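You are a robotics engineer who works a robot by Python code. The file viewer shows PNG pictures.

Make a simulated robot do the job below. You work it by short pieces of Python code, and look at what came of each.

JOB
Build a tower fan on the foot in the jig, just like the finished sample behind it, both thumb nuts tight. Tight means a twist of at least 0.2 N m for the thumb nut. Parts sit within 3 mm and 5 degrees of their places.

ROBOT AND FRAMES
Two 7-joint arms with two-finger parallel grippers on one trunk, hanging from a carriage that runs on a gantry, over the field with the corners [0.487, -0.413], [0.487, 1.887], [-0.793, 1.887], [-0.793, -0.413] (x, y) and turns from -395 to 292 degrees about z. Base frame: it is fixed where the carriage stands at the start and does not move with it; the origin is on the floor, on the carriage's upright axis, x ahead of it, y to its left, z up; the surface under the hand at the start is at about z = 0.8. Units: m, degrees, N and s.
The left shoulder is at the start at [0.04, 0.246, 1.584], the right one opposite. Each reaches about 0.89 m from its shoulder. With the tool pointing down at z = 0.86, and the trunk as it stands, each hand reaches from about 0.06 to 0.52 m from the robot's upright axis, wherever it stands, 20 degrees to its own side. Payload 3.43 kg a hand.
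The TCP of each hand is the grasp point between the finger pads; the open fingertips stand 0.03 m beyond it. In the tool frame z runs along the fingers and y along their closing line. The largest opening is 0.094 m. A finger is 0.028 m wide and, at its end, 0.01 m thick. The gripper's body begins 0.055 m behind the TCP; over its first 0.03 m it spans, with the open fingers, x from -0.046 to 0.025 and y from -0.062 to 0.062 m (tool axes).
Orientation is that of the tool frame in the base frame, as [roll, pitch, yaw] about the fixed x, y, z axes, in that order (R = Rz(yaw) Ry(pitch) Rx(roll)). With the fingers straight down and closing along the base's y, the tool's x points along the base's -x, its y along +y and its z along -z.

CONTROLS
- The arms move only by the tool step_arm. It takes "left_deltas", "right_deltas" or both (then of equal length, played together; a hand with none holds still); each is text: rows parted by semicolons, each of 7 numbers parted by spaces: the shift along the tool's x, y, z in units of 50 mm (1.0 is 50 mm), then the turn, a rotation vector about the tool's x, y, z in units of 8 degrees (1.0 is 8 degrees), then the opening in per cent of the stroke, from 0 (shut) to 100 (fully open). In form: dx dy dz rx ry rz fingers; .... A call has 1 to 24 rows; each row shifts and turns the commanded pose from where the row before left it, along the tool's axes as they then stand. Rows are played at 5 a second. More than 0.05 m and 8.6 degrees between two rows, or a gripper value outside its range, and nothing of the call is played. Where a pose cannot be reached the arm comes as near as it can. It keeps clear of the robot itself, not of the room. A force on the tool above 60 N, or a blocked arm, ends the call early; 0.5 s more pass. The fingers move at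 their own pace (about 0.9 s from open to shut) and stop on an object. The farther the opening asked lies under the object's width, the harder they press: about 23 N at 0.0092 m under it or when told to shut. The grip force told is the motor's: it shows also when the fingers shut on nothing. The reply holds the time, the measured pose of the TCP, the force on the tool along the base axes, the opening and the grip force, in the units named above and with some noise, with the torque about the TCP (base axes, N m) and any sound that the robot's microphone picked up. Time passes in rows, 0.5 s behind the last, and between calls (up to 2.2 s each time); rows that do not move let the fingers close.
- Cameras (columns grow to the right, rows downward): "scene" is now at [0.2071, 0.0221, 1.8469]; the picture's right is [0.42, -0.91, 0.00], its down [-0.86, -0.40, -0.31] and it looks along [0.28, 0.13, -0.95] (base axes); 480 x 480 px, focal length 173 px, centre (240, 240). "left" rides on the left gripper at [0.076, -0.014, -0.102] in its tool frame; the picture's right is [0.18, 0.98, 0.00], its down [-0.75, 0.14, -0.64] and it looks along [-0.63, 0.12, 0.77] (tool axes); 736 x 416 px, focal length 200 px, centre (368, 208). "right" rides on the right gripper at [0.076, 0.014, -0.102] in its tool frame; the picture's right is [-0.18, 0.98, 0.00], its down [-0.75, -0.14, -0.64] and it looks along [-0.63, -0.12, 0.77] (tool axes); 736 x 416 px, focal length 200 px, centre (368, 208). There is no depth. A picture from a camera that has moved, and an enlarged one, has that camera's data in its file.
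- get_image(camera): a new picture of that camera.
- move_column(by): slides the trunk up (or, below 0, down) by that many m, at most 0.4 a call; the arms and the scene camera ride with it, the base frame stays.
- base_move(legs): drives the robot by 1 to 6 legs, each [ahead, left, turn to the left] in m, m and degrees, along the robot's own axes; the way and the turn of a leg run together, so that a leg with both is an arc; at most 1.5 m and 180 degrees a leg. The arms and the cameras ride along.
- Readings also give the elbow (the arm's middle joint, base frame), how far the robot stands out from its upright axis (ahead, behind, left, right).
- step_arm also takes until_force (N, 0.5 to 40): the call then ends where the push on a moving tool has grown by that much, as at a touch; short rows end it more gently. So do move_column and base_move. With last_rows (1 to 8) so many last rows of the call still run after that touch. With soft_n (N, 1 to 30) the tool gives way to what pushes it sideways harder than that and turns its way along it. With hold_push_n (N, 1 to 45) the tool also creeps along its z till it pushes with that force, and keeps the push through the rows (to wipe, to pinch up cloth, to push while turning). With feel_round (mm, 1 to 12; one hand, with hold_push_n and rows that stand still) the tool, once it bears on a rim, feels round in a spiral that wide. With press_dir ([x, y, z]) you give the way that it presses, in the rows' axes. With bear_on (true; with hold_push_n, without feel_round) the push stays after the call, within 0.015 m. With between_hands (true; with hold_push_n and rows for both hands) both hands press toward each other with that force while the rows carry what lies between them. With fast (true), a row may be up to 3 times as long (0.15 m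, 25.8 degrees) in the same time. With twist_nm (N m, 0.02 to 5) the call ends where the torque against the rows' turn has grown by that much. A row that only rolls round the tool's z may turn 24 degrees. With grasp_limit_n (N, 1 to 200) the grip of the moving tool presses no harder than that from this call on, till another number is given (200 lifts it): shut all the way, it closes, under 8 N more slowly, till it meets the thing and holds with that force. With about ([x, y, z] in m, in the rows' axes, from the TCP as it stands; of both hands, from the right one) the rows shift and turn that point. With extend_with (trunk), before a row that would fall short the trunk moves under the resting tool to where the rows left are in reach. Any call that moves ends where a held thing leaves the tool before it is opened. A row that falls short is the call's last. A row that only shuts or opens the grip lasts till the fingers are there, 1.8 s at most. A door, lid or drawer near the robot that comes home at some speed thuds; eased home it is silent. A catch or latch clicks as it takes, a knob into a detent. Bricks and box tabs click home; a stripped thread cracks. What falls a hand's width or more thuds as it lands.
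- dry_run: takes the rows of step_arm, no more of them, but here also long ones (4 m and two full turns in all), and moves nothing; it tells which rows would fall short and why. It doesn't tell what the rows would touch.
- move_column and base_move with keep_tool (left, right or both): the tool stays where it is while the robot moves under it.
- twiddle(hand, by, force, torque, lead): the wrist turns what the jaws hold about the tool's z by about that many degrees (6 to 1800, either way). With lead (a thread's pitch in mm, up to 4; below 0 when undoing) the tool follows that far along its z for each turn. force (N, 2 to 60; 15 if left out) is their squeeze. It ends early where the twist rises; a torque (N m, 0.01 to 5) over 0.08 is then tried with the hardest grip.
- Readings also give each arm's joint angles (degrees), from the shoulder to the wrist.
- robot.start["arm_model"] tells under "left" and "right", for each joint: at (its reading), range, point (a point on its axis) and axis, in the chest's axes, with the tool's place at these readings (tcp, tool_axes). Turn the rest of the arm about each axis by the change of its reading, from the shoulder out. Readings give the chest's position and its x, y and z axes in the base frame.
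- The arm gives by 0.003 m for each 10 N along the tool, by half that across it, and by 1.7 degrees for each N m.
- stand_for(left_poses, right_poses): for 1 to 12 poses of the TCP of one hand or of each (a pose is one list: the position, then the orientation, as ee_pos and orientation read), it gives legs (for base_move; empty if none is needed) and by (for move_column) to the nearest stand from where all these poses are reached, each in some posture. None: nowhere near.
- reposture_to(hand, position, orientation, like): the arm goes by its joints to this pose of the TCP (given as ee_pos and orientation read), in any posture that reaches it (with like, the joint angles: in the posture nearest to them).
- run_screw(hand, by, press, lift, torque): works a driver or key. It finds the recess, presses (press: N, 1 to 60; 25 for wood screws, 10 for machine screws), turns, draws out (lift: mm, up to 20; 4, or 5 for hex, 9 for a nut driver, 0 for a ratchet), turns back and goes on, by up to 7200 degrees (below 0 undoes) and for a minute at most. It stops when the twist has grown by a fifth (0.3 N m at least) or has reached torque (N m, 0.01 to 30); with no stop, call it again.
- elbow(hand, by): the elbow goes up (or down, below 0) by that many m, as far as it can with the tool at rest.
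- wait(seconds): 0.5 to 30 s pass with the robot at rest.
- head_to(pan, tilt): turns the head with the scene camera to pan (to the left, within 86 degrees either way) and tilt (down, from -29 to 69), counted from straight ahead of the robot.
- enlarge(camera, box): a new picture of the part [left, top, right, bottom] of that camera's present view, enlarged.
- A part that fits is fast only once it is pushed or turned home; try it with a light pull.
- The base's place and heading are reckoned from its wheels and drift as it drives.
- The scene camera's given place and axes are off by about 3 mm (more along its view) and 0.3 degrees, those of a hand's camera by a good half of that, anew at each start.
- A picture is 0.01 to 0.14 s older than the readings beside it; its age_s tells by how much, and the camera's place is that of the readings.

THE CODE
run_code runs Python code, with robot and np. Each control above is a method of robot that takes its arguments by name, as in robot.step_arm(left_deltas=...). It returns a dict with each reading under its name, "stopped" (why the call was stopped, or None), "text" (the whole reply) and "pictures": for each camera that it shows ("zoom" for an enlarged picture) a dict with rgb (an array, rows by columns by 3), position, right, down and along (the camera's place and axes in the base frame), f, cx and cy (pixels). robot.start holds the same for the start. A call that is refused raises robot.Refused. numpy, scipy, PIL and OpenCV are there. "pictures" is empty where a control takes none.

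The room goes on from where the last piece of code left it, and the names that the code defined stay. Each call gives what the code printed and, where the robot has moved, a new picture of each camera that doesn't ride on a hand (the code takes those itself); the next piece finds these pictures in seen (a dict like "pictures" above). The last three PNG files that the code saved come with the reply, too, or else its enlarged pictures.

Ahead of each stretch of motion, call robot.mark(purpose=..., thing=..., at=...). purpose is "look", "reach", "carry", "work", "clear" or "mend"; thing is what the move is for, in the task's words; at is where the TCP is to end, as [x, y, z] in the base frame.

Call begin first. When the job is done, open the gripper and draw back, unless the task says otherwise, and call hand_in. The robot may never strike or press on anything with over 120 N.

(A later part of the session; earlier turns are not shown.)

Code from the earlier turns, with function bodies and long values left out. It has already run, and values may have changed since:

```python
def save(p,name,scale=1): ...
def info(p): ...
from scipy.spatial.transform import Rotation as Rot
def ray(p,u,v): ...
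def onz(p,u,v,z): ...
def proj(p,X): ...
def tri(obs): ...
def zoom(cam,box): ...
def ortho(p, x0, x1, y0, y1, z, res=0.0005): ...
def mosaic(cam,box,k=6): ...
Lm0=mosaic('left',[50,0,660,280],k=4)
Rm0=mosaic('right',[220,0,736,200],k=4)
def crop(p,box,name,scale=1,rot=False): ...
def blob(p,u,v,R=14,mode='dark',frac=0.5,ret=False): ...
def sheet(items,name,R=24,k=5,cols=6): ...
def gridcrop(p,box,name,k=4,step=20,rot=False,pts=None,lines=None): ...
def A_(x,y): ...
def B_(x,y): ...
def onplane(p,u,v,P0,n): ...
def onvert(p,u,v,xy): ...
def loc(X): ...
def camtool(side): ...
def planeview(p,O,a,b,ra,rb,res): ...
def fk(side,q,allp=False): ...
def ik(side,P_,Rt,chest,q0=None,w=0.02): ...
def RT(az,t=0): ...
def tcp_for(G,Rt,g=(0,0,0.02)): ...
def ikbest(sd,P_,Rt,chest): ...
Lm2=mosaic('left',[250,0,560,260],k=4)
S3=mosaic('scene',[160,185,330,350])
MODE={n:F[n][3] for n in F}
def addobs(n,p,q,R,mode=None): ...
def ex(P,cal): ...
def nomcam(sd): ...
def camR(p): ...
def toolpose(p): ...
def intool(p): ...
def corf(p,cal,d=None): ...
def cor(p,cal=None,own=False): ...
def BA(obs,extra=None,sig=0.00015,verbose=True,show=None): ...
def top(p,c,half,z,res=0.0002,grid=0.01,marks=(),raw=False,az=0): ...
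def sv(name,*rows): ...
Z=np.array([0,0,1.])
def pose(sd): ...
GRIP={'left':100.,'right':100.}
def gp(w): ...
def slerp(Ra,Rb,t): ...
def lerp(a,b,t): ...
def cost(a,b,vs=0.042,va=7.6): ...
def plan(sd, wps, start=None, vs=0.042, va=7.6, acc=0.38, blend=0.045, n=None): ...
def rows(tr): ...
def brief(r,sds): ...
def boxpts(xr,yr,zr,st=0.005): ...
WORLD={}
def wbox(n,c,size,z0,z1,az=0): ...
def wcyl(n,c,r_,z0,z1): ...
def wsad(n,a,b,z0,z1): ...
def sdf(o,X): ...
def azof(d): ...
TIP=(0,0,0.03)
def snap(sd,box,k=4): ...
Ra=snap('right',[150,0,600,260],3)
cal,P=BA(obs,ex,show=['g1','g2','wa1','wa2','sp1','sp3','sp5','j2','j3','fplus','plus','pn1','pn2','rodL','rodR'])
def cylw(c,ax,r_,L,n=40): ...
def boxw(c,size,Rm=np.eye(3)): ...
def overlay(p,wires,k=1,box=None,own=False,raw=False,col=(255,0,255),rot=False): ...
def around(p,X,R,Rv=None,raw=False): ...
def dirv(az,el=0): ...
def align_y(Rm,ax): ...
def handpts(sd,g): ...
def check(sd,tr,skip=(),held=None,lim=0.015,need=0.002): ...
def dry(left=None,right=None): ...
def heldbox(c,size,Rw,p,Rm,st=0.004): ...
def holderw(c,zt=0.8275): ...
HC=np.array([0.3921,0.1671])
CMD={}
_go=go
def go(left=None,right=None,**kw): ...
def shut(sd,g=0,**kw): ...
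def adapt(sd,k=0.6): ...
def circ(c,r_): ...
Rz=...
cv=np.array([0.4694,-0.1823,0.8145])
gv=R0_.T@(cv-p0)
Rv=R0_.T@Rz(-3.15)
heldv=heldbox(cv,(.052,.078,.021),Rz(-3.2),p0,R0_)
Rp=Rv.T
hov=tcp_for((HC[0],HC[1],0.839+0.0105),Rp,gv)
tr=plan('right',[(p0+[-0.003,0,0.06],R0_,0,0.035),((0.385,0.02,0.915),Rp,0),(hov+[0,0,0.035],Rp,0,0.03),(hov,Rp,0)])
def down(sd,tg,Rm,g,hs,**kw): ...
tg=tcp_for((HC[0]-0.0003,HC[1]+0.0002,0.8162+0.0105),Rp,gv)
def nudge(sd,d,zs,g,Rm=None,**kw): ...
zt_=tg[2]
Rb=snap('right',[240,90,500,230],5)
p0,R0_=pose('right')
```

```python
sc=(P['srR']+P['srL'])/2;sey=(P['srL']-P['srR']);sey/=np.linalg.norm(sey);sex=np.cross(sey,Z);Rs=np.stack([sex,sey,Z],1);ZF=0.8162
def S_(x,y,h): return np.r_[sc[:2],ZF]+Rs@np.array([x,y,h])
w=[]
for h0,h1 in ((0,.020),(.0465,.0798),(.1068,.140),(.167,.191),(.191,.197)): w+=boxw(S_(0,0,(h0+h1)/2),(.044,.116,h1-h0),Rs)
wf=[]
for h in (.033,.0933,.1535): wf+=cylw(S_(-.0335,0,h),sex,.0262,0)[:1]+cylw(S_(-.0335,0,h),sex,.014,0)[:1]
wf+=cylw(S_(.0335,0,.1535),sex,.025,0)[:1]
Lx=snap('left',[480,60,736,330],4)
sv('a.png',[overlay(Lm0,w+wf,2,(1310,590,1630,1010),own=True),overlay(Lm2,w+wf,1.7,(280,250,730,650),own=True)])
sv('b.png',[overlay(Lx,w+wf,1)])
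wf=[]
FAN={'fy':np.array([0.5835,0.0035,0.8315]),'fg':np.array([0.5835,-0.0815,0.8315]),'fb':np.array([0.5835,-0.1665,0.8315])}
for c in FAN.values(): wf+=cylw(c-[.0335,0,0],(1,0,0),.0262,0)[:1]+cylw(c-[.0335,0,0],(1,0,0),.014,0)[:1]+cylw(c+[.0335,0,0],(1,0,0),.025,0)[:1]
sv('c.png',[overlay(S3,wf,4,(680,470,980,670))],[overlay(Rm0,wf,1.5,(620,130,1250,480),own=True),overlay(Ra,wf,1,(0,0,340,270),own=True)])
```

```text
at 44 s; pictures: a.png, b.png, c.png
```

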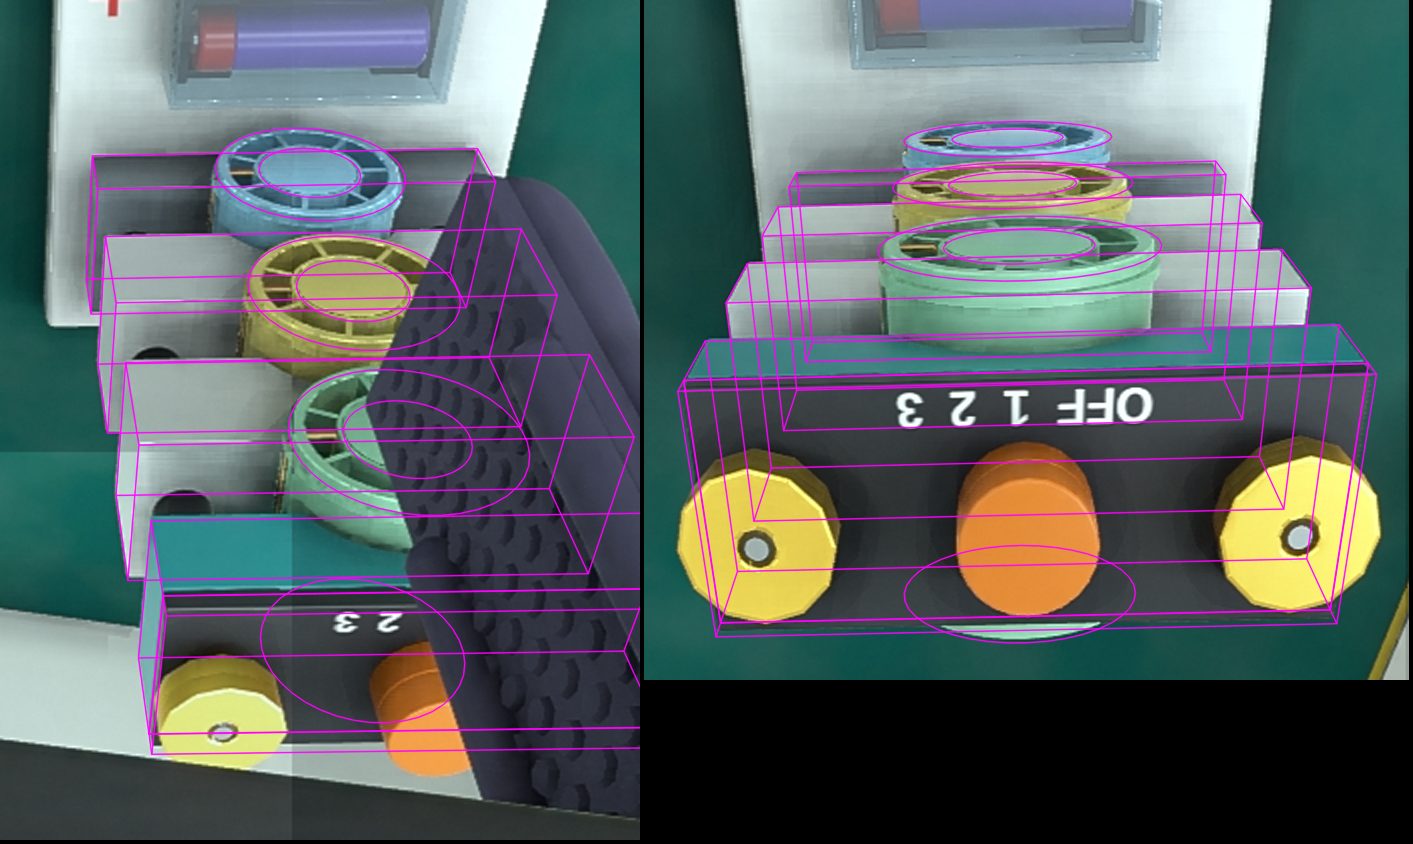

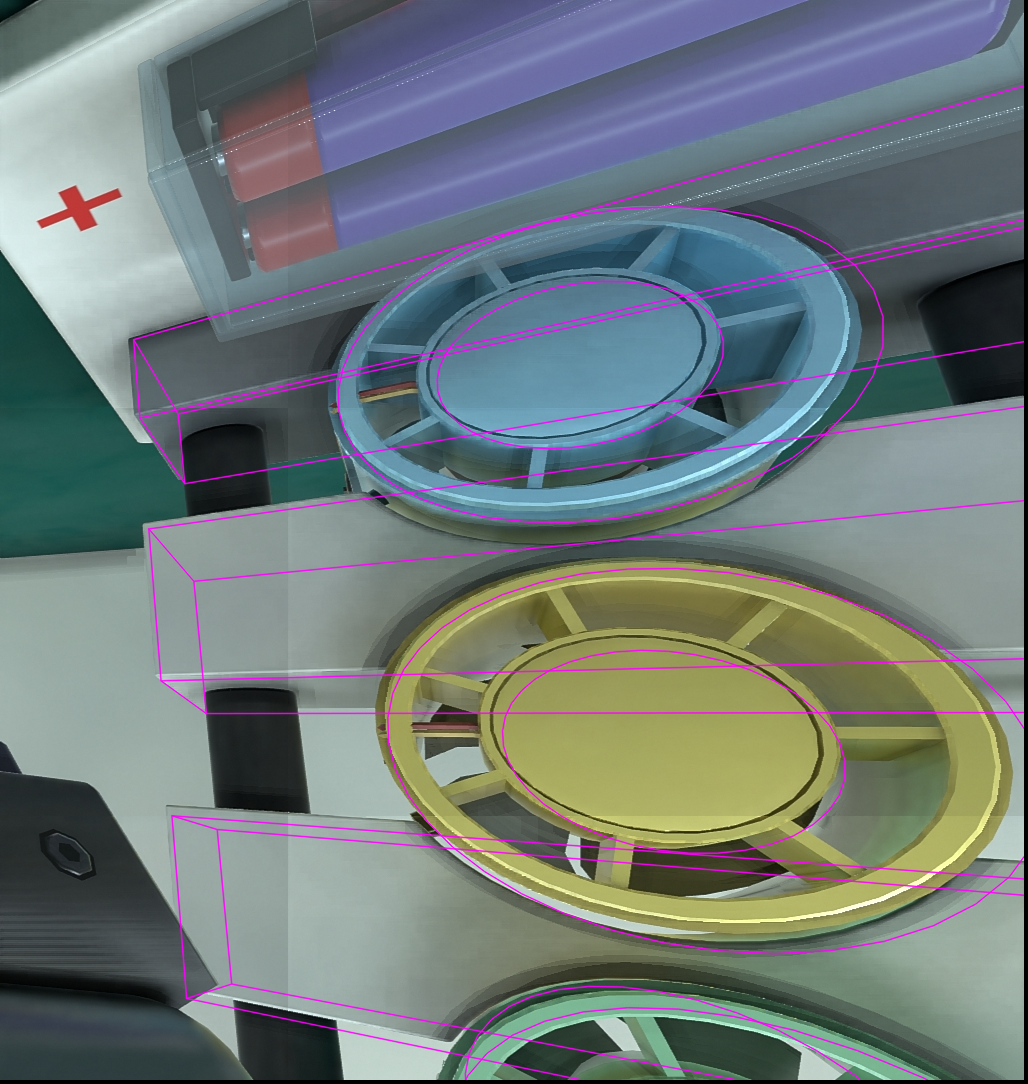

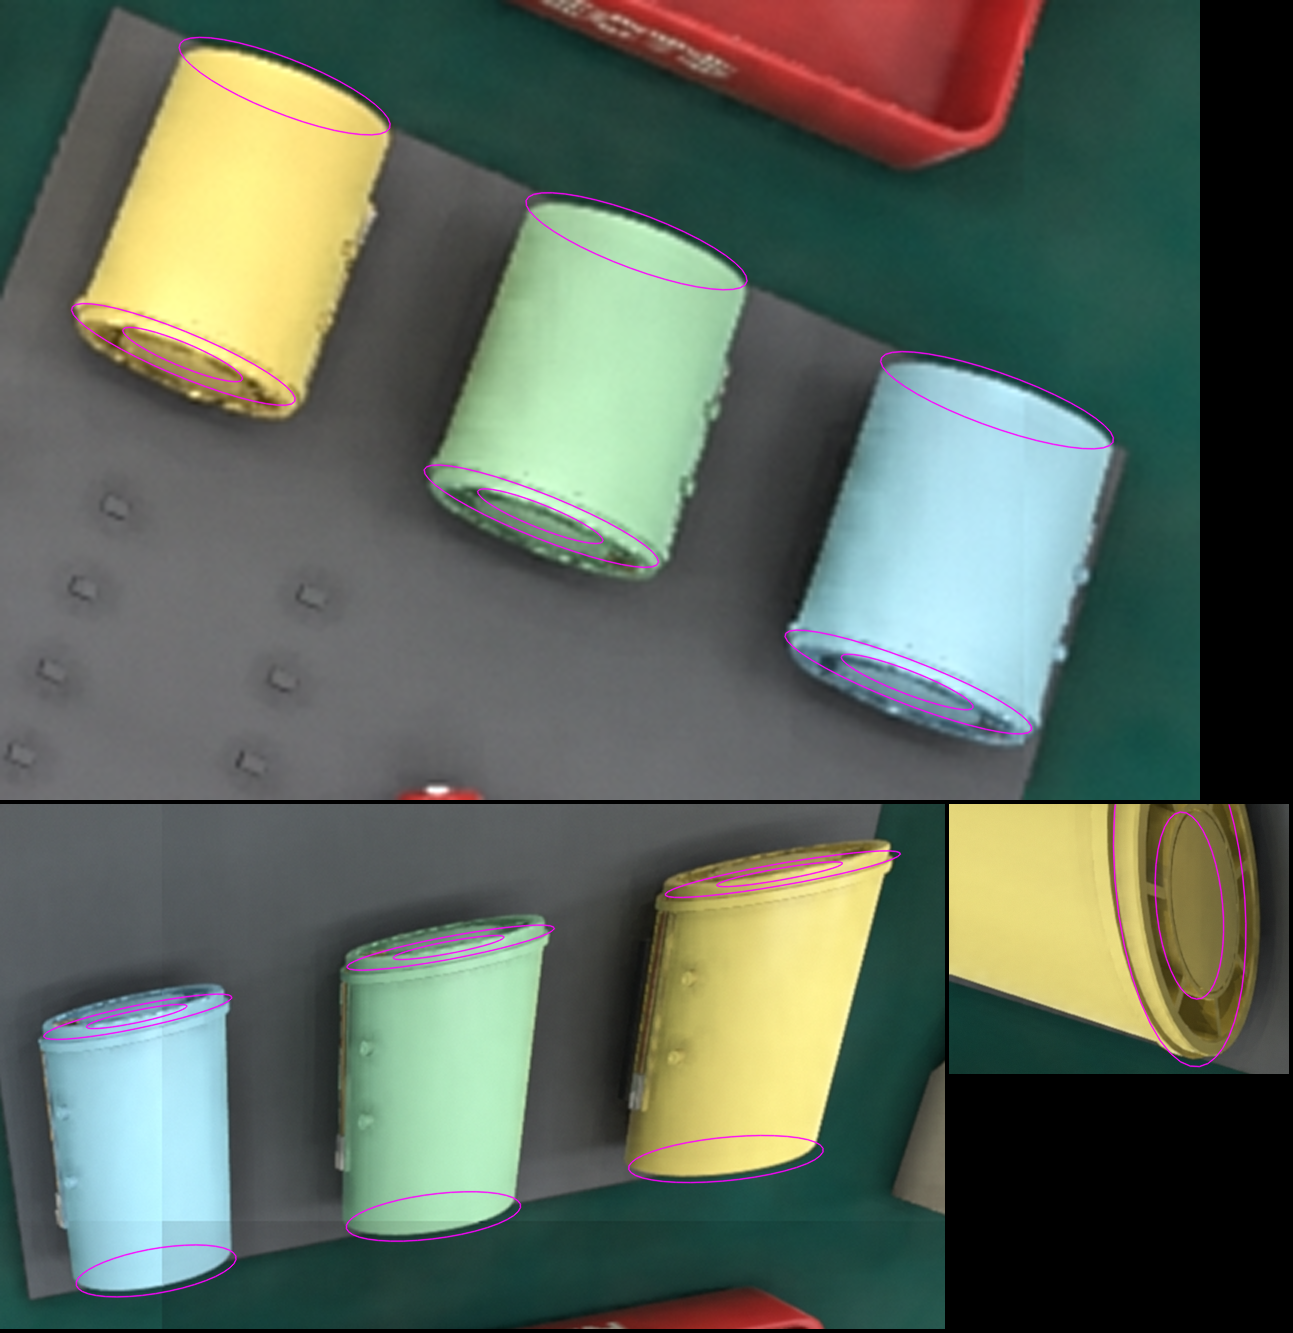

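```python
def go(left=None,right=None,**kw):
    r=_go(left=left,right=right,**kw)
    for sd,t in (('left',left),('right',right)):
        if t is None: continue
        p,Rm=pose(sd)
        if r['stopped']:
            cand=[lerp(a,b,s) for a,b in zip(t[:-1],t[1:]) for s in np.linspace(0,1,21)]
            c=min(cand[::-1],key=lambda c:np.linalg.norm(c[0]-p)+0.05*Rot.from_matrix(c[1].T@Rm).magnitude());CMD[sd]=(c[0],c[1],t[-1][2])
        else:
            CMD[sd]=t[-1]
            if np.linalg.norm(t[-1][0]-t[0][0])>0.03 and np.linalg.norm(r[sd+'_ft_force'])<2.5: adapt(sd,0.35)
    return r
def hold(sd,g,n=1): c=CMD[sd];return [c]+[(c[0],c[1],g)]*n
def cplan(sd,wps,**kw): return plan(sd,wps,start=CMD[sd],**kw)
wbox('sfoot',sc[:2]-0.034*sex[:2],(.151,.14),.8,.817,12);wbox('scover',sc[:2]-0.0745*sex[:2],(.052,.078),.8,.838,12)
wbox('cellA',HC,(.052,.078),.8,.8375)
FAN={'fy':np.array([0.5813,0.003,0.830]),'fg':np.array([0.5813,-0.082,0.830]),'fb':np.array([0.5813,-0.167,0.830])}
for n,c in FAN.items(): wbox(n,c,(.067,.053),.8,.857)
CMD['right']=(*pose('right'),0);CMD['left']=(*pose('left'),GRIP['left'])
robot.mark(purpose='clear',thing='clear cell cover',at=CMD['right'][0].round(3).tolist())
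r=go(right=hold('right',gp(0.092)))
Rf=RT(180,29);FOFF=np.array([-0.0065,0,-0.0015])
tg=tcp_for(FAN['fb']+FOFF,Rf,TIP);p0,R0_,_=CMD['right']
trR=cplan('right',[(p0+[-0.003,0,0.055],R0_,None,0.03),((0.40,0.02,0.925),slerp(R0_,Rf,0.6),gp(0.07)),(tg+[-0.03,0,0.055],Rf,gp(0.068),0.04),(tg,Rf,gp(0.068))])
azg=azof(P['g1']-P['g2']);RgL=RT(azg,36);tgL=tcp_for((P['g1'][0],P['g1'][1],0.8125),RgL,TIP)
trL=cplan('left',[(tgL,RgL,gp(0.060))],vs=0.015)
print(check('right',trR,skip=[('finger','holder')]),check('left',trL),dry(trL,trR))
```

```text
right t 45.0 F [0.2, 0.1, -0.1] M [0.0, -0.01, 0.03] open 0.0923 grip 0.0 q [-13.0, -8.8, -45.4, 71.1, 39.7, -55.6, 7.6] chest z 1.5361
  >> left_mean force: [-0.07, -0.22, 0.09]
  >> right_mean force: [0.22, 0.58, -0.02]
  >> right joints allow a turn about the tool's z of: [0.0, -350.0]
  at [0.3874 0.1662 0.8551] err mm [-0.3 -1.4  1.2] deg [-0.25  0.25  0.04] rows 1
right 14 rows; near: finger-fb 4mm@12, finger-foot 6mm@0, finger-cellA 7mm@0, finger-fg 7mm@13, finger-jig 13mm@0
left 7 rows; near: finger-table 4mm@7, finger-grey 8mm@6, finger-sfoot 13mm@7
every row is in reach
True True True
at 45 s; pictures: scene
```

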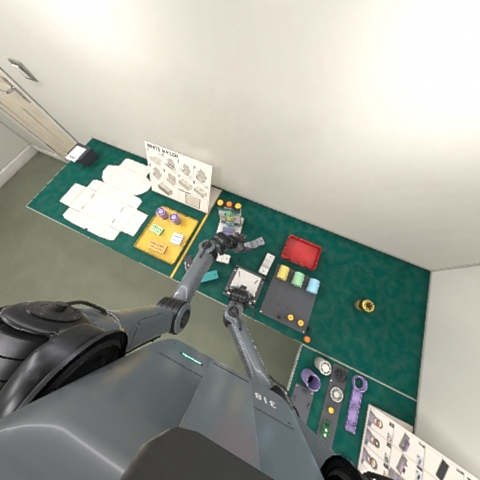

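```python
adapt('right',0.8)
trR=cplan('right',[(p0+[-0.003,0,0.055],R0_,None,0.03),((0.40,0.02,0.925),slerp(R0_,Rf,0.6),gp(0.07)),(tg+[-0.025,0,0.06],Rf,gp(0.068),0.04),(tg,Rf,gp(0.068))])
if check('right',trR,skip=[('finger','holder')]):
    robot.mark(purpose='reach',thing='blue fan (right hand) and grey saddle (left hand)',at=tg.round(3).tolist())
    r=go(left=trL,right=trR)
    Rb=snap('right',[240,70,500,240],4);Lb=snap('left',[260,100,480,240],5)
    def fanw(c,ax=(1,0,0)):
        ax=np.array(ax,float);return cylw(c-ax*.0333,ax,.0262,0)[:1]+cylw(c-ax*.0333,ax,.0148,0)[:1]+cylw(c+ax*.0333,ax,.025,0)[:1]
    def sadw(a,b,h):
        d=b-a;return boxw((a+b)/2-[0,0,h/2],(.116,.044,h),Rz(azof(d)))+circ(a,.0036)+circ(b,.0036)
    sv('a.png',[overlay(Rb,fanw(FAN['fb']))]);sv('b.png',[overlay(Lb,sadw(P['g1'],P['g2'],.0195))])
```

```text
right 14 rows; near: finger-fb 5mm@12, finger-cellA 6mm@0, finger-foot 7mm@0, finger-fg 7mm@13, finger-jig 14mm@0
left t 48.2 F [-0.7, 0.3, 0.4] M [0.01, 0.03, 0.0] open 0.0613 grip 0.1 q [7.2, -6.0, 10.2, 51.0, -25.7, -32.4, -36.1] chest z 1.5358
right t 48.2 F [-0.6, -0.7, 0.3] M [-0.03, 0.02, -0.01] open 0.068 grip 0.1 q [-10.3, 14.9, -8.5, 76.0, -7.6, -34.6, 20.2] chest z 1.5358
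  >> left joints allow a turn about the tool's z of: [270.0, -30.0]
  >> right joints allow a turn about the tool's z of: [90.0, -300.0]
  at [0.6275 0.2584 0.8371] err mm [-0.1  0.3  0.4] deg [0.12 0.21 0.33] rows 14
  at [ 0.5618 -0.1668  0.8518] err mm [ 1.5  0.2 -2.9] deg [0.26 0.12 0.28] rows 14
at 48 s; pictures: scene, a.png, b.png
```

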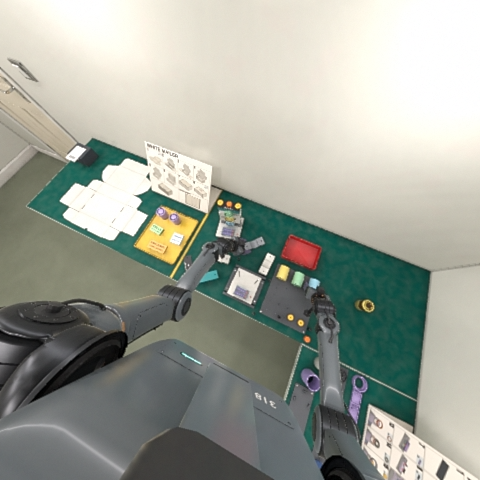

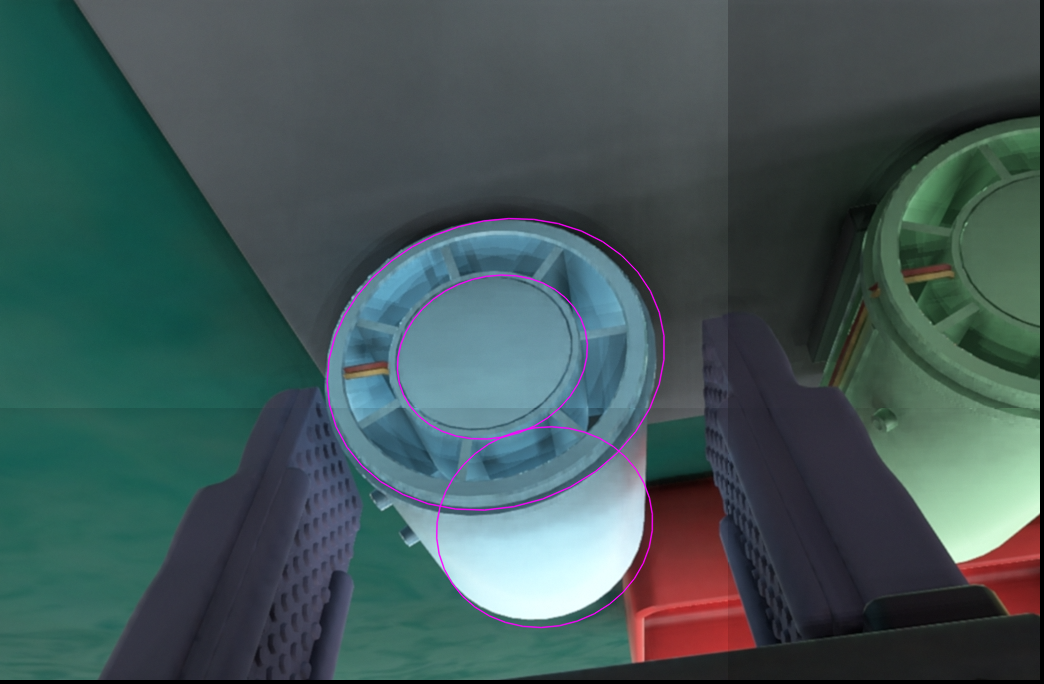

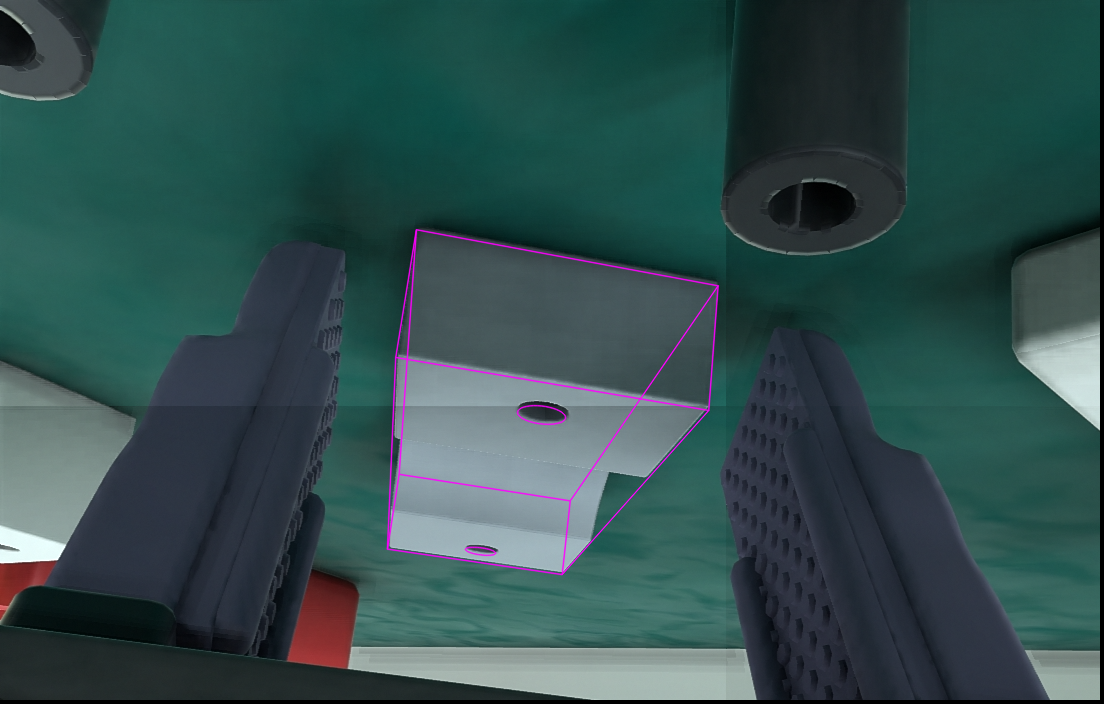

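```python
hub=onplane(cor(Rb),484.5,353.5,FAN['fb']-[.0333,0,0],(1,0,0));print(hub)
fb=np.array([FAN['fb'][0],hub[1],hub[2]])
pR,RR=pose('right');tg=tcp_for(fb+FOFF,Rf,TIP);d=tg-pR;print(d)
c=CMD['right'];cl=CMD['left']
trR=[c,(c[0]+d,c[1],c[2]),(c[0]+d,c[1],gp(0.058)),(c[0]+d,c[1],gp(0.058)),(c[0]+d,c[1],0),(c[0]+d,c[1],0)]
trL=[cl]+[(cl[0],cl[1],0)]*5
r=go(left=trL,right=trR)
Rb=snap('right',[270,90,470,240],5);Lb=snap('left',[280,130,440,230],6)
sv('a.png',[overlay(Rb,fanw(fb))]);sv('b.png',[overlay(Lb,sadw(P['g1'],P['g2'],.0195))])
```

```text
[ 0.548  -0.168   0.8298]
[-0.0015 -0.0012  0.0027]
left t 50.4 F [0.3, 0.2, 0.3] M [-0.02, 0.04, -0.03] open 0.0434 grip 22.7 q [7.2, -5.9, 10.2, 51.0, -25.7, -32.4, -36.1] chest z 1.5358
right t 50.4 F [0.6, 0.1, -0.3] M [-0.03, -0.02, -0.02] open 0.0496 grip 22.7 q [-10.7, 15.0, -8.3, 76.7, -7.8, -34.8, 20.3] chest z 1.5358
  >> left_mean force: [0.13, 0.17, 0.01]
  >> right_mean force: [0.12, 0.13, 0.14]
  >> left joints allow a turn about the tool's z of: [270.0, -30.0]
  >> right joints allow a turn about the tool's z of: [90.0, -300.0]
  at [0.6275 0.2585 0.8371] err mm [-0.1  0.3  0.2] deg [0.07 0.15 0.21] rows 5
  at [ 0.5597 -0.1681  0.8555] err mm [ 0.5  0.  -0.9] deg [ 0.08 -0.05  0.32] rows 5
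at 50 s; pictures: scene, a.png, b.png
```

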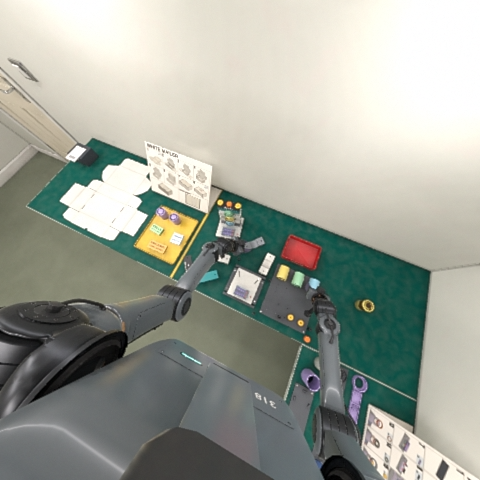

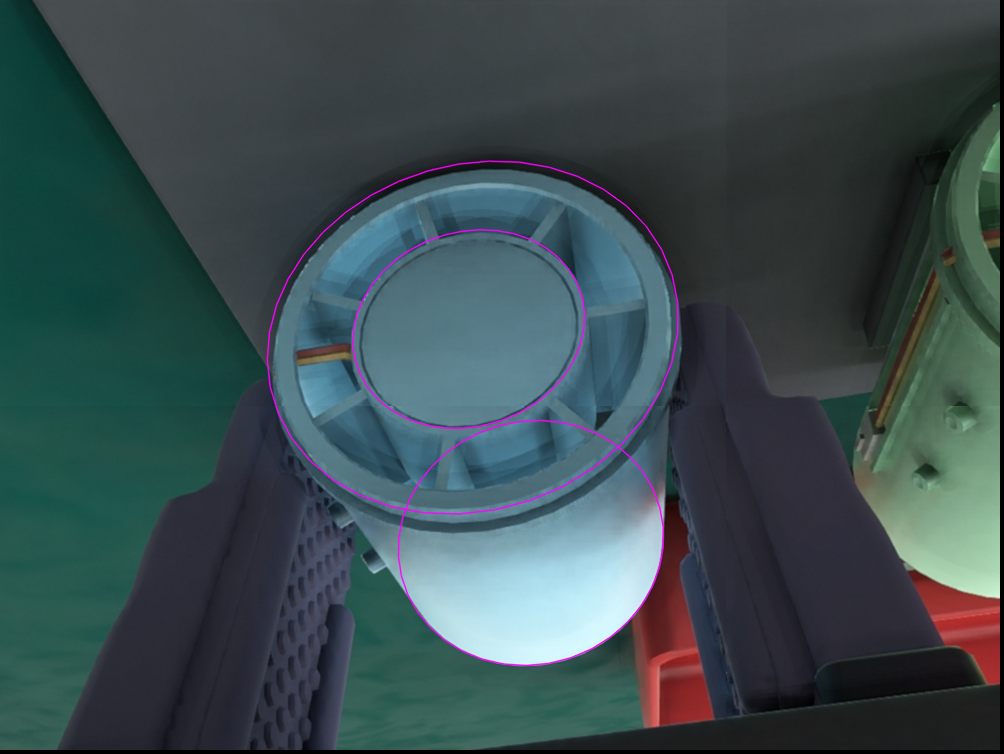

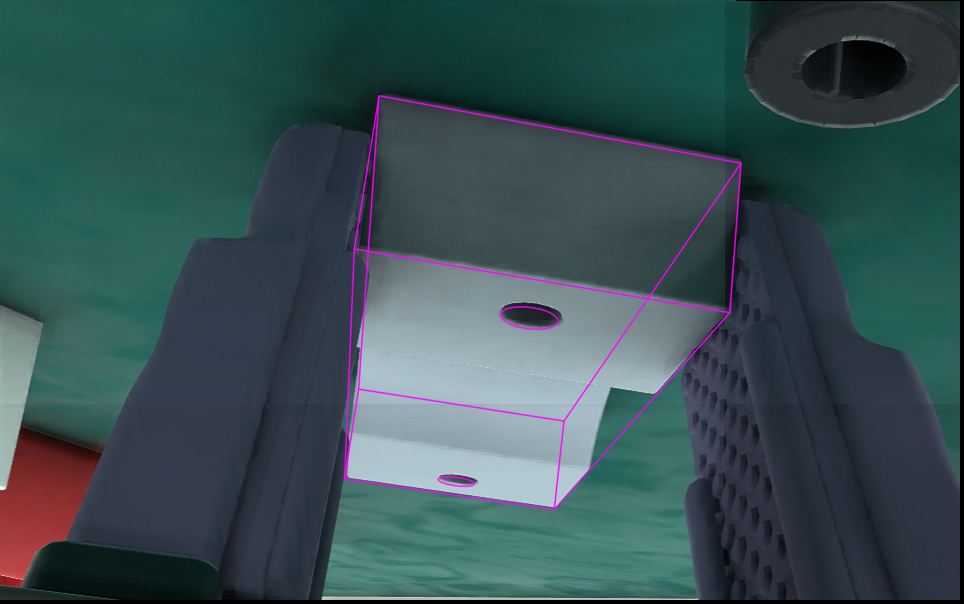

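```python
pR,RR=pose('right');gf=RR.T@(fb-pR);Rfan=RR.T.copy()
def grasp_sad(sd,near,far,h):
    p,Rm=pose(sd);d=near-far;Rw=Rz(azof(d))   # saddle x axis points to the gripped end
    S={'near':Rm.T@(near-p),'far':Rm.T@(far-p),'R':Rm.T@Rw,'h':h}
    S['pts']=heldbox((near+far)/2-[0,0,h/2],(.116,.044,h),Rw,p,Rm);return S
SG=grasp_sad('left',P['g1'],P['g2'],0.0195);del WORLD['grey']
RODL,RODR=P['rodL'].copy(),P['rodR'].copy();RC=(RODL+RODR)/2
def sad_pose(S,ztop,azn=None,c=None):
    azn=azof(RODL-RODR) if azn is None else azn;c=RC if c is None else c
    Rm=Rz(azn)@S['R'].T;return np.r_[c[:2],ztop]-Rm@((S['near']+S['far'])/2),Rm
hov,Rh=sad_pose(SG,1.026+0.008+SG['h'])
p0,R0_,_=CMD['left']
tr=cplan('left',[(p0+[0,0,0.06],R0_,0,0.04),((0.545,0.26,1.085),slerp(R0_,Rh,0.75),0,0.07),(hov+[0.005,0,0.018],Rh,0,0.015),(hov,Rh,0)])
print(check('left',tr,held=SG['pts']),dry(left=tr))
lo,_=sad_pose(SG,ZF+SG['h'])
tr2=plan('left',[(lo,Rh,0)],start=tr[-1]);print(check('left',tr2),dry(left=tr+tr2[1:]) if len(tr)+len(tr2)<=26 else len(tr2))
```

```text
left 11 rows; near: finger-table 4mm@0, held-rodL 8mm@11, held-rodR 8mm@11
every row is in reach
True True
left 8 rows; near: finger-foot 4mm@8, body-rodL 10mm@4, finger-jig 11mm@8
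every row is in reach
True True
at 50 s; pictures: scene
```

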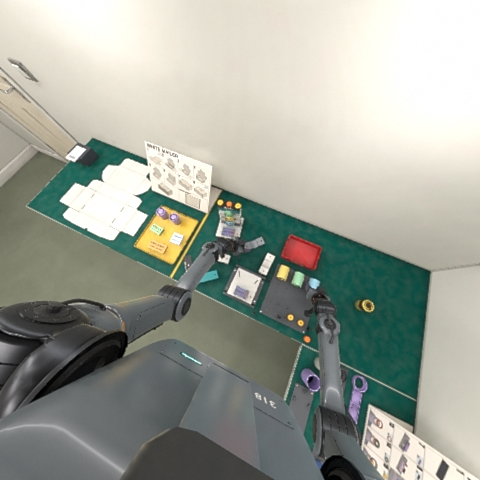

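```python
robot.mark(purpose='carry',thing='grey saddle over the rods',at=hov.round(3).tolist())
r=go(left=tr)
Lb=snap('left',[270,80,450,230],6);Sa=snap('scene',[200,225,280,305],6)
p0,R0_=pose('left');nh,fh=p0+R0_@SG['near'],p0+R0_@SG['far'];print(nh,fh)
def rodw(X): return cylw(X-[0,0,0.02],Z,.003,.04)+[np.array([X,X-[0,0,0.04]])]
w=sadw(nh,fh,SG['h'])+rodw(RODL)+rodw(RODR)
sv('a.png',[overlay(Lb,w)]);sv('b.png',[overlay(Sa,circ(nh,.0036)+circ(fh,.0036),2)])
```

```text
left t 53.3 F [-0.1, 0.1, -0.9] M [0.04, -0.03, -0.01] open 0.0434 grip 23.0 q [5.3, 35.4, -29.1, 112.3, -74.1, -26.7, 27.4] chest z 1.5364
  >> left joints allow a turn about the tool's z of: [210.0, -140.0]
  at [0.4672 0.2323 1.0708] err mm [ 0.6  1.  -0. ] deg [ 0.22 -0.13  0.02] rows 11
[0.467  0.2144 1.0534] [0.4672 0.1225 1.0531]
at 53 s; pictures: scene, a.png, b.png
```

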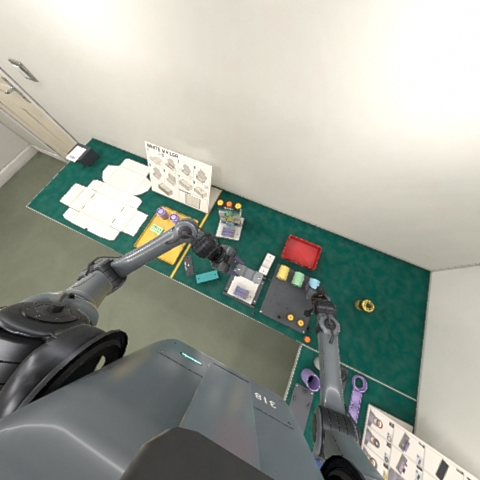

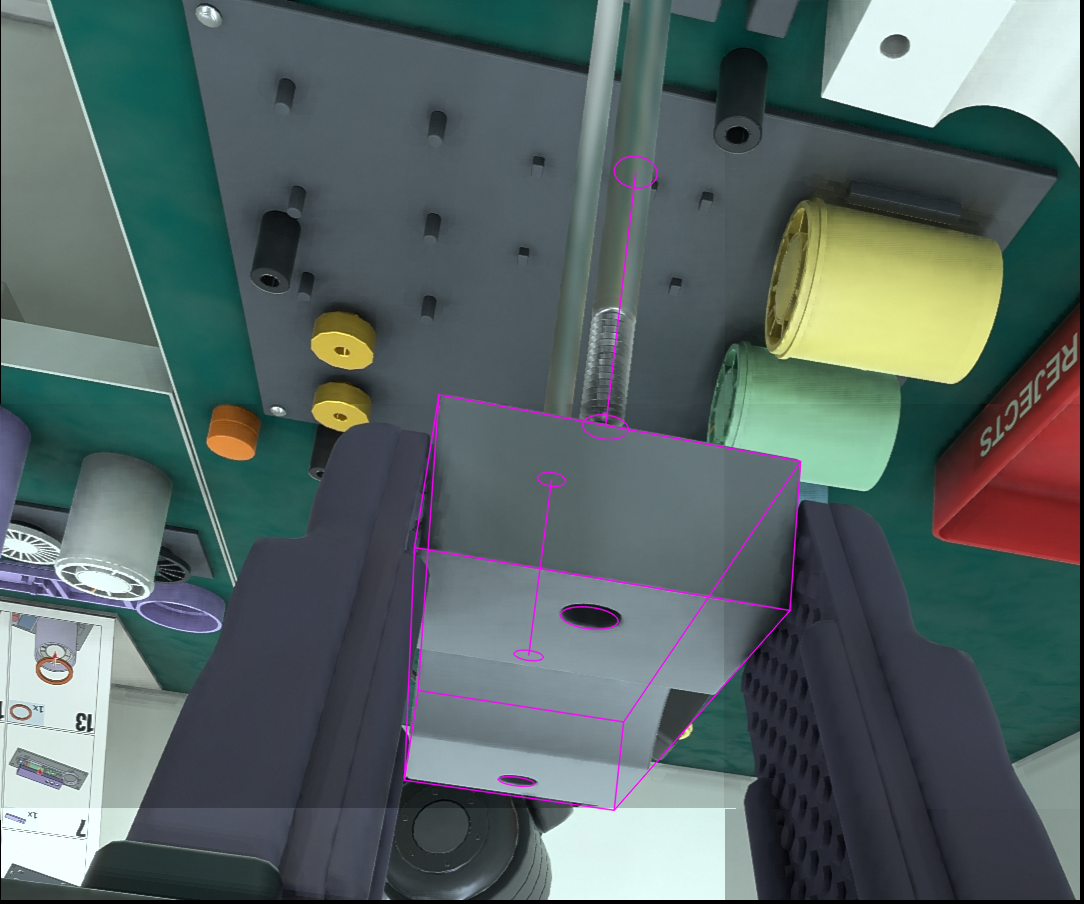

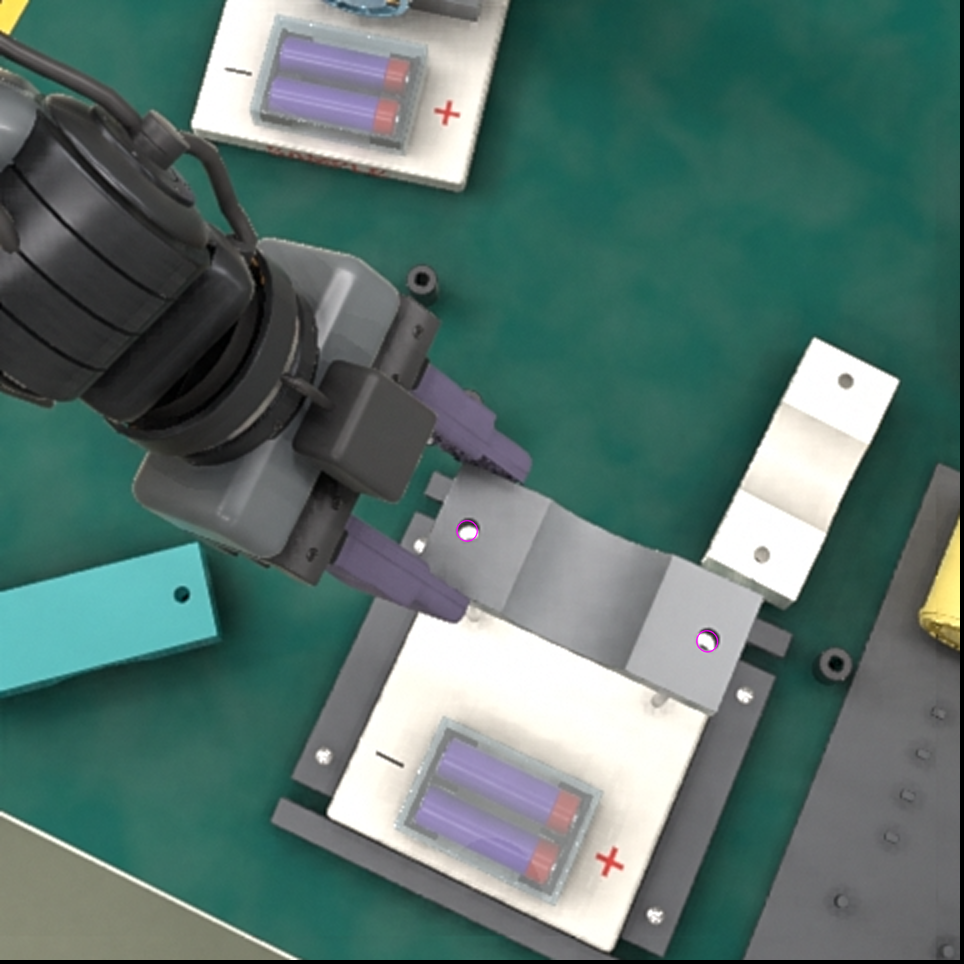

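```python
d=RC[:2]-((nh+fh)/2)[:2];print(d)
c=CMD['left'];b=np.r_[c[0][:2]+d*0.8,p0[2]]
tr=[c]+[(b+[0,0,-h],c[1],0) for h in (.003,.006,.009,.013,.018,.023)]
robot.mark(purpose='carry',thing='grey saddle onto the rods',at=lo.round(3).tolist())
r=go(left=tr,until_force=4)
p0,R0_=pose('left');nh,fh=p0+R0_@SG['near'],p0+R0_@SG['far'];print(nh,fh)
Sa=snap('scene',[200,225,280,305],6);sv('b.png',[overlay(Sa,circ(nh,.0036)+circ(fh,.0036),4,(180,200,420,380))])
```

```text
[-0.0007 -0.0011]
left t 54.9 F [-0.1, -0.1, 0.1] M [-0.03, 0.02, -0.04] open 0.0434 grip 22.9 q [6.0, 36.8, -33.4, 109.2, -68.4, -25.5, 23.9] chest z 1.5343
  >> left joints allow a turn about the tool's z of: [210.0, -150.0]
  at [0.4666 0.2294 1.0473] err mm [ 0.4 -1.3 -0.5] deg [-0.14 -0.05 -0.12] rows 6
[0.4664 0.2115 1.03  ] [0.4663 0.1196 1.0301]
at 55 s; pictures: scene, b.png
```

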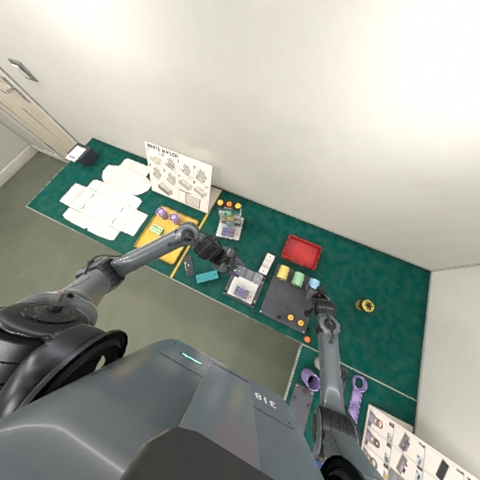

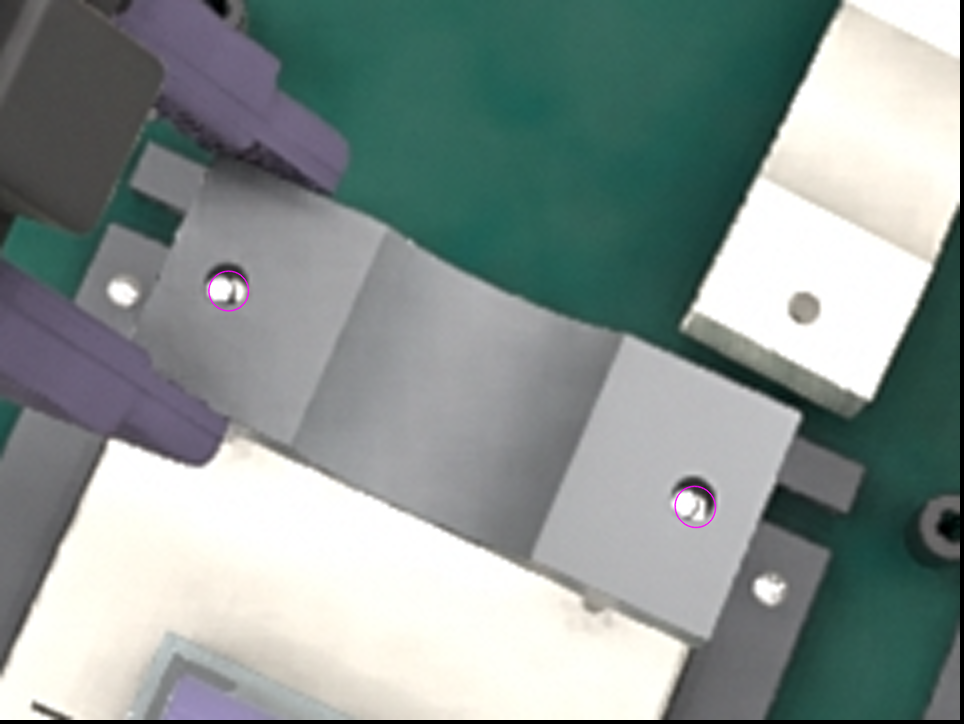

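```python
c=CMD['left'];dz=nh[2]-(ZF+SG['h'])
hs=list(np.linspace(0,dz-0.004,10)[1:])+[dz-0.001,dz+0.002]
tr=[c]+[(c[0]+[0,0.0003,-h],c[1],0) for h in hs]
r=go(left=tr,until_force=5)
p0,R0_=pose('left');nh,fh=p0+R0_@SG['near'],p0+R0_@SG['far'];print(nh,fh)
Lb=snap('left',[270,80,450,230],6);sv('a.png',[overlay(Lb,sadw(nh,fh,SG['h']))])
```

```text
left t 55.7 F [-0.4, 0.1, 0.1] M [-0.09, 0.0, 0.01] open 0.0434 grip 23.2 q [6.0, 36.8, -33.4, 109.2, -68.4, -25.5, 23.9] chest z 1.5342
  >> left joints allow a turn about the tool's z of: [210.0, -150.0]
  >> stopped in row 1 (left hand): the force on the tool changed by as much as was asked; the commanded pose now lies on the row's line, as far along as the tool got
  STOPPED stopped in row 1 (left hand): the force on the tool changed by as much as was asked; the commanded pose now lies on the row's line, as far along as the tool got
  at [0.4666 0.2295 1.0473] err mm [  0.4  -1.5 195.8] deg [-0.15 -0.03 -0.12] rows 11
[0.4664 0.2116 1.03  ] [0.4663 0.1197 1.0301]
at 56 s; pictures: scene, a.png
```

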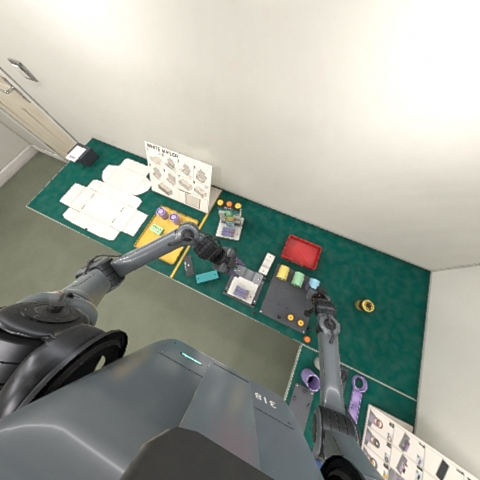

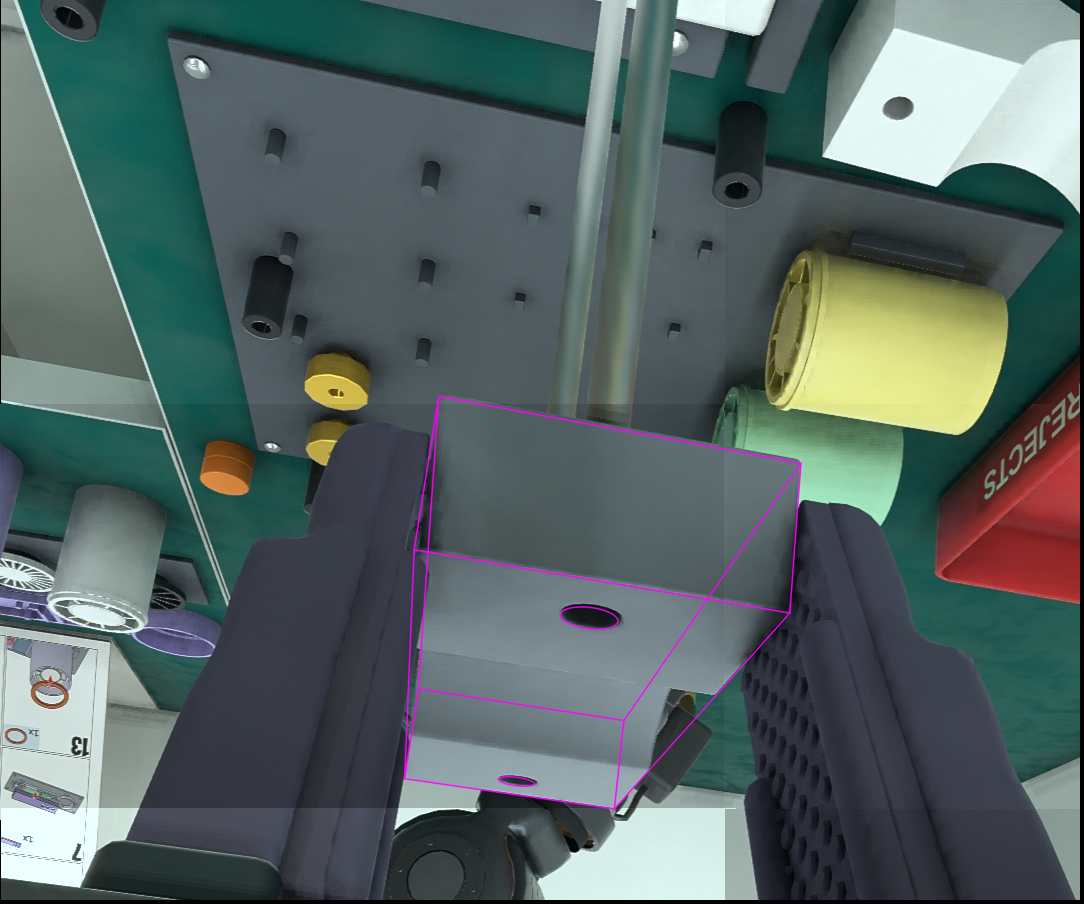

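```python
Sa=snap('scene',[200,225,280,305],6)
sv('a.png',[top(Sa,RODL,0.008,nh[2],res=0.00003,grid=0.002,marks=[(*RODL[:2],.0036)]),top(Sa,RODR,0.008,nh[2],res=0.00003,grid=0.002,marks=[(*RODR[:2],.0036)])])
Sb=snap('scene',[160,185,330,350],6)
for n in ('wa1','wa2','sp3','j2','j3','fplus','p1','t1','sp4'):
    u,v=blob(Sb,*proj(cor(Sb),P[n]),6 if n.startswith('sp') else 9,MODE[n]);print(n,np.round((onz(cor(Sb),u,v,P[n][2])-P[n])*1000,2))
```

```text
wa1 [ 0.23 -0.13  0.  ]
wa2 [ 0.32 -0.24  0.  ]
sp3 [ 0.05 -0.14  0.  ]
j2 [ 0.17 -0.14  0.  ]
j3 [ 0.31 -0.04  0.  ]
fplus [ 0.19 -0.39  0.  ]
p1 [ 0.08 -0.24  0.  ]
t1 [ 0.2  -0.08  0.  ]
sp4 [ 0.12 -0.17  0.  ]
at 56 s; pictures: a.png
```

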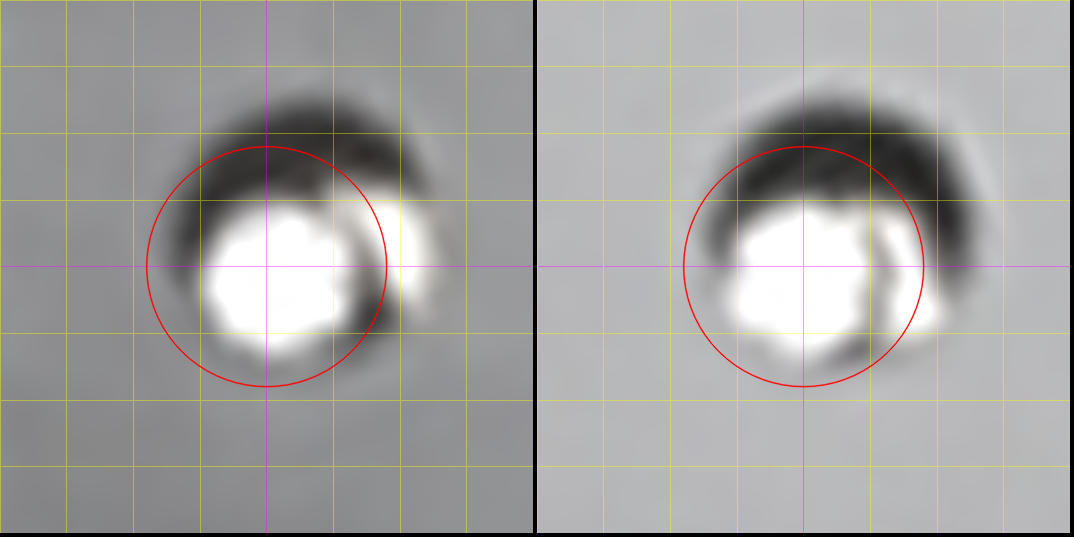

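```python
c=CMD['left'];b=np.r_[c[0][:2]+[-0.0008,0.0010],p0[2]]
hs=[-0.0008,0.0,0.004]+list(np.linspace(0.004,dz-0.004,9)[1:])+[dz-0.001,dz+0.002]
tr=[c]+[(b+[0,0,-h],c[1],0) for h in hs]
r=go(left=tr,until_force=5)
p0,R0_=pose('left');nh,fh=p0+R0_@SG['near'],p0+R0_@SG['far'];print(nh,fh)
Lb=snap('left',[270,80,450,230],6);sv('a.png',[overlay(Lb,sadw(nh,fh,SG['h']))])
```

```text
left t 65.0 F [1.6, 0.2, 0.9] M [-0.07, 0.04, -0.02] open 0.0434 grip 22.7 q [7.6, 25.0, -43.2, 68.4, -46.9, -15.0, -9.9] chest z 1.5343
  >> left joints allow a turn about the tool's z of: [230.0, -210.0]
  >> stopped in row 13 (left hand): the force on the tool changed by as much as was asked; the commanded pose now lies on the row's line, as far along as the tool got
  STOPPED stopped in row 13 (left hand): the force on the tool changed by as much as was asked; the commanded pose now lies on the row's line, as far along as the tool got
  at [0.4652 0.2315 0.8524] err mm [-0.2 -0.2  1.4] deg [-0.   -0.03 -0.15] rows 13
[0.465  0.2136 0.835 ] [0.4649 0.1217 0.8349]
at 65 s; pictures: scene, a.png
```

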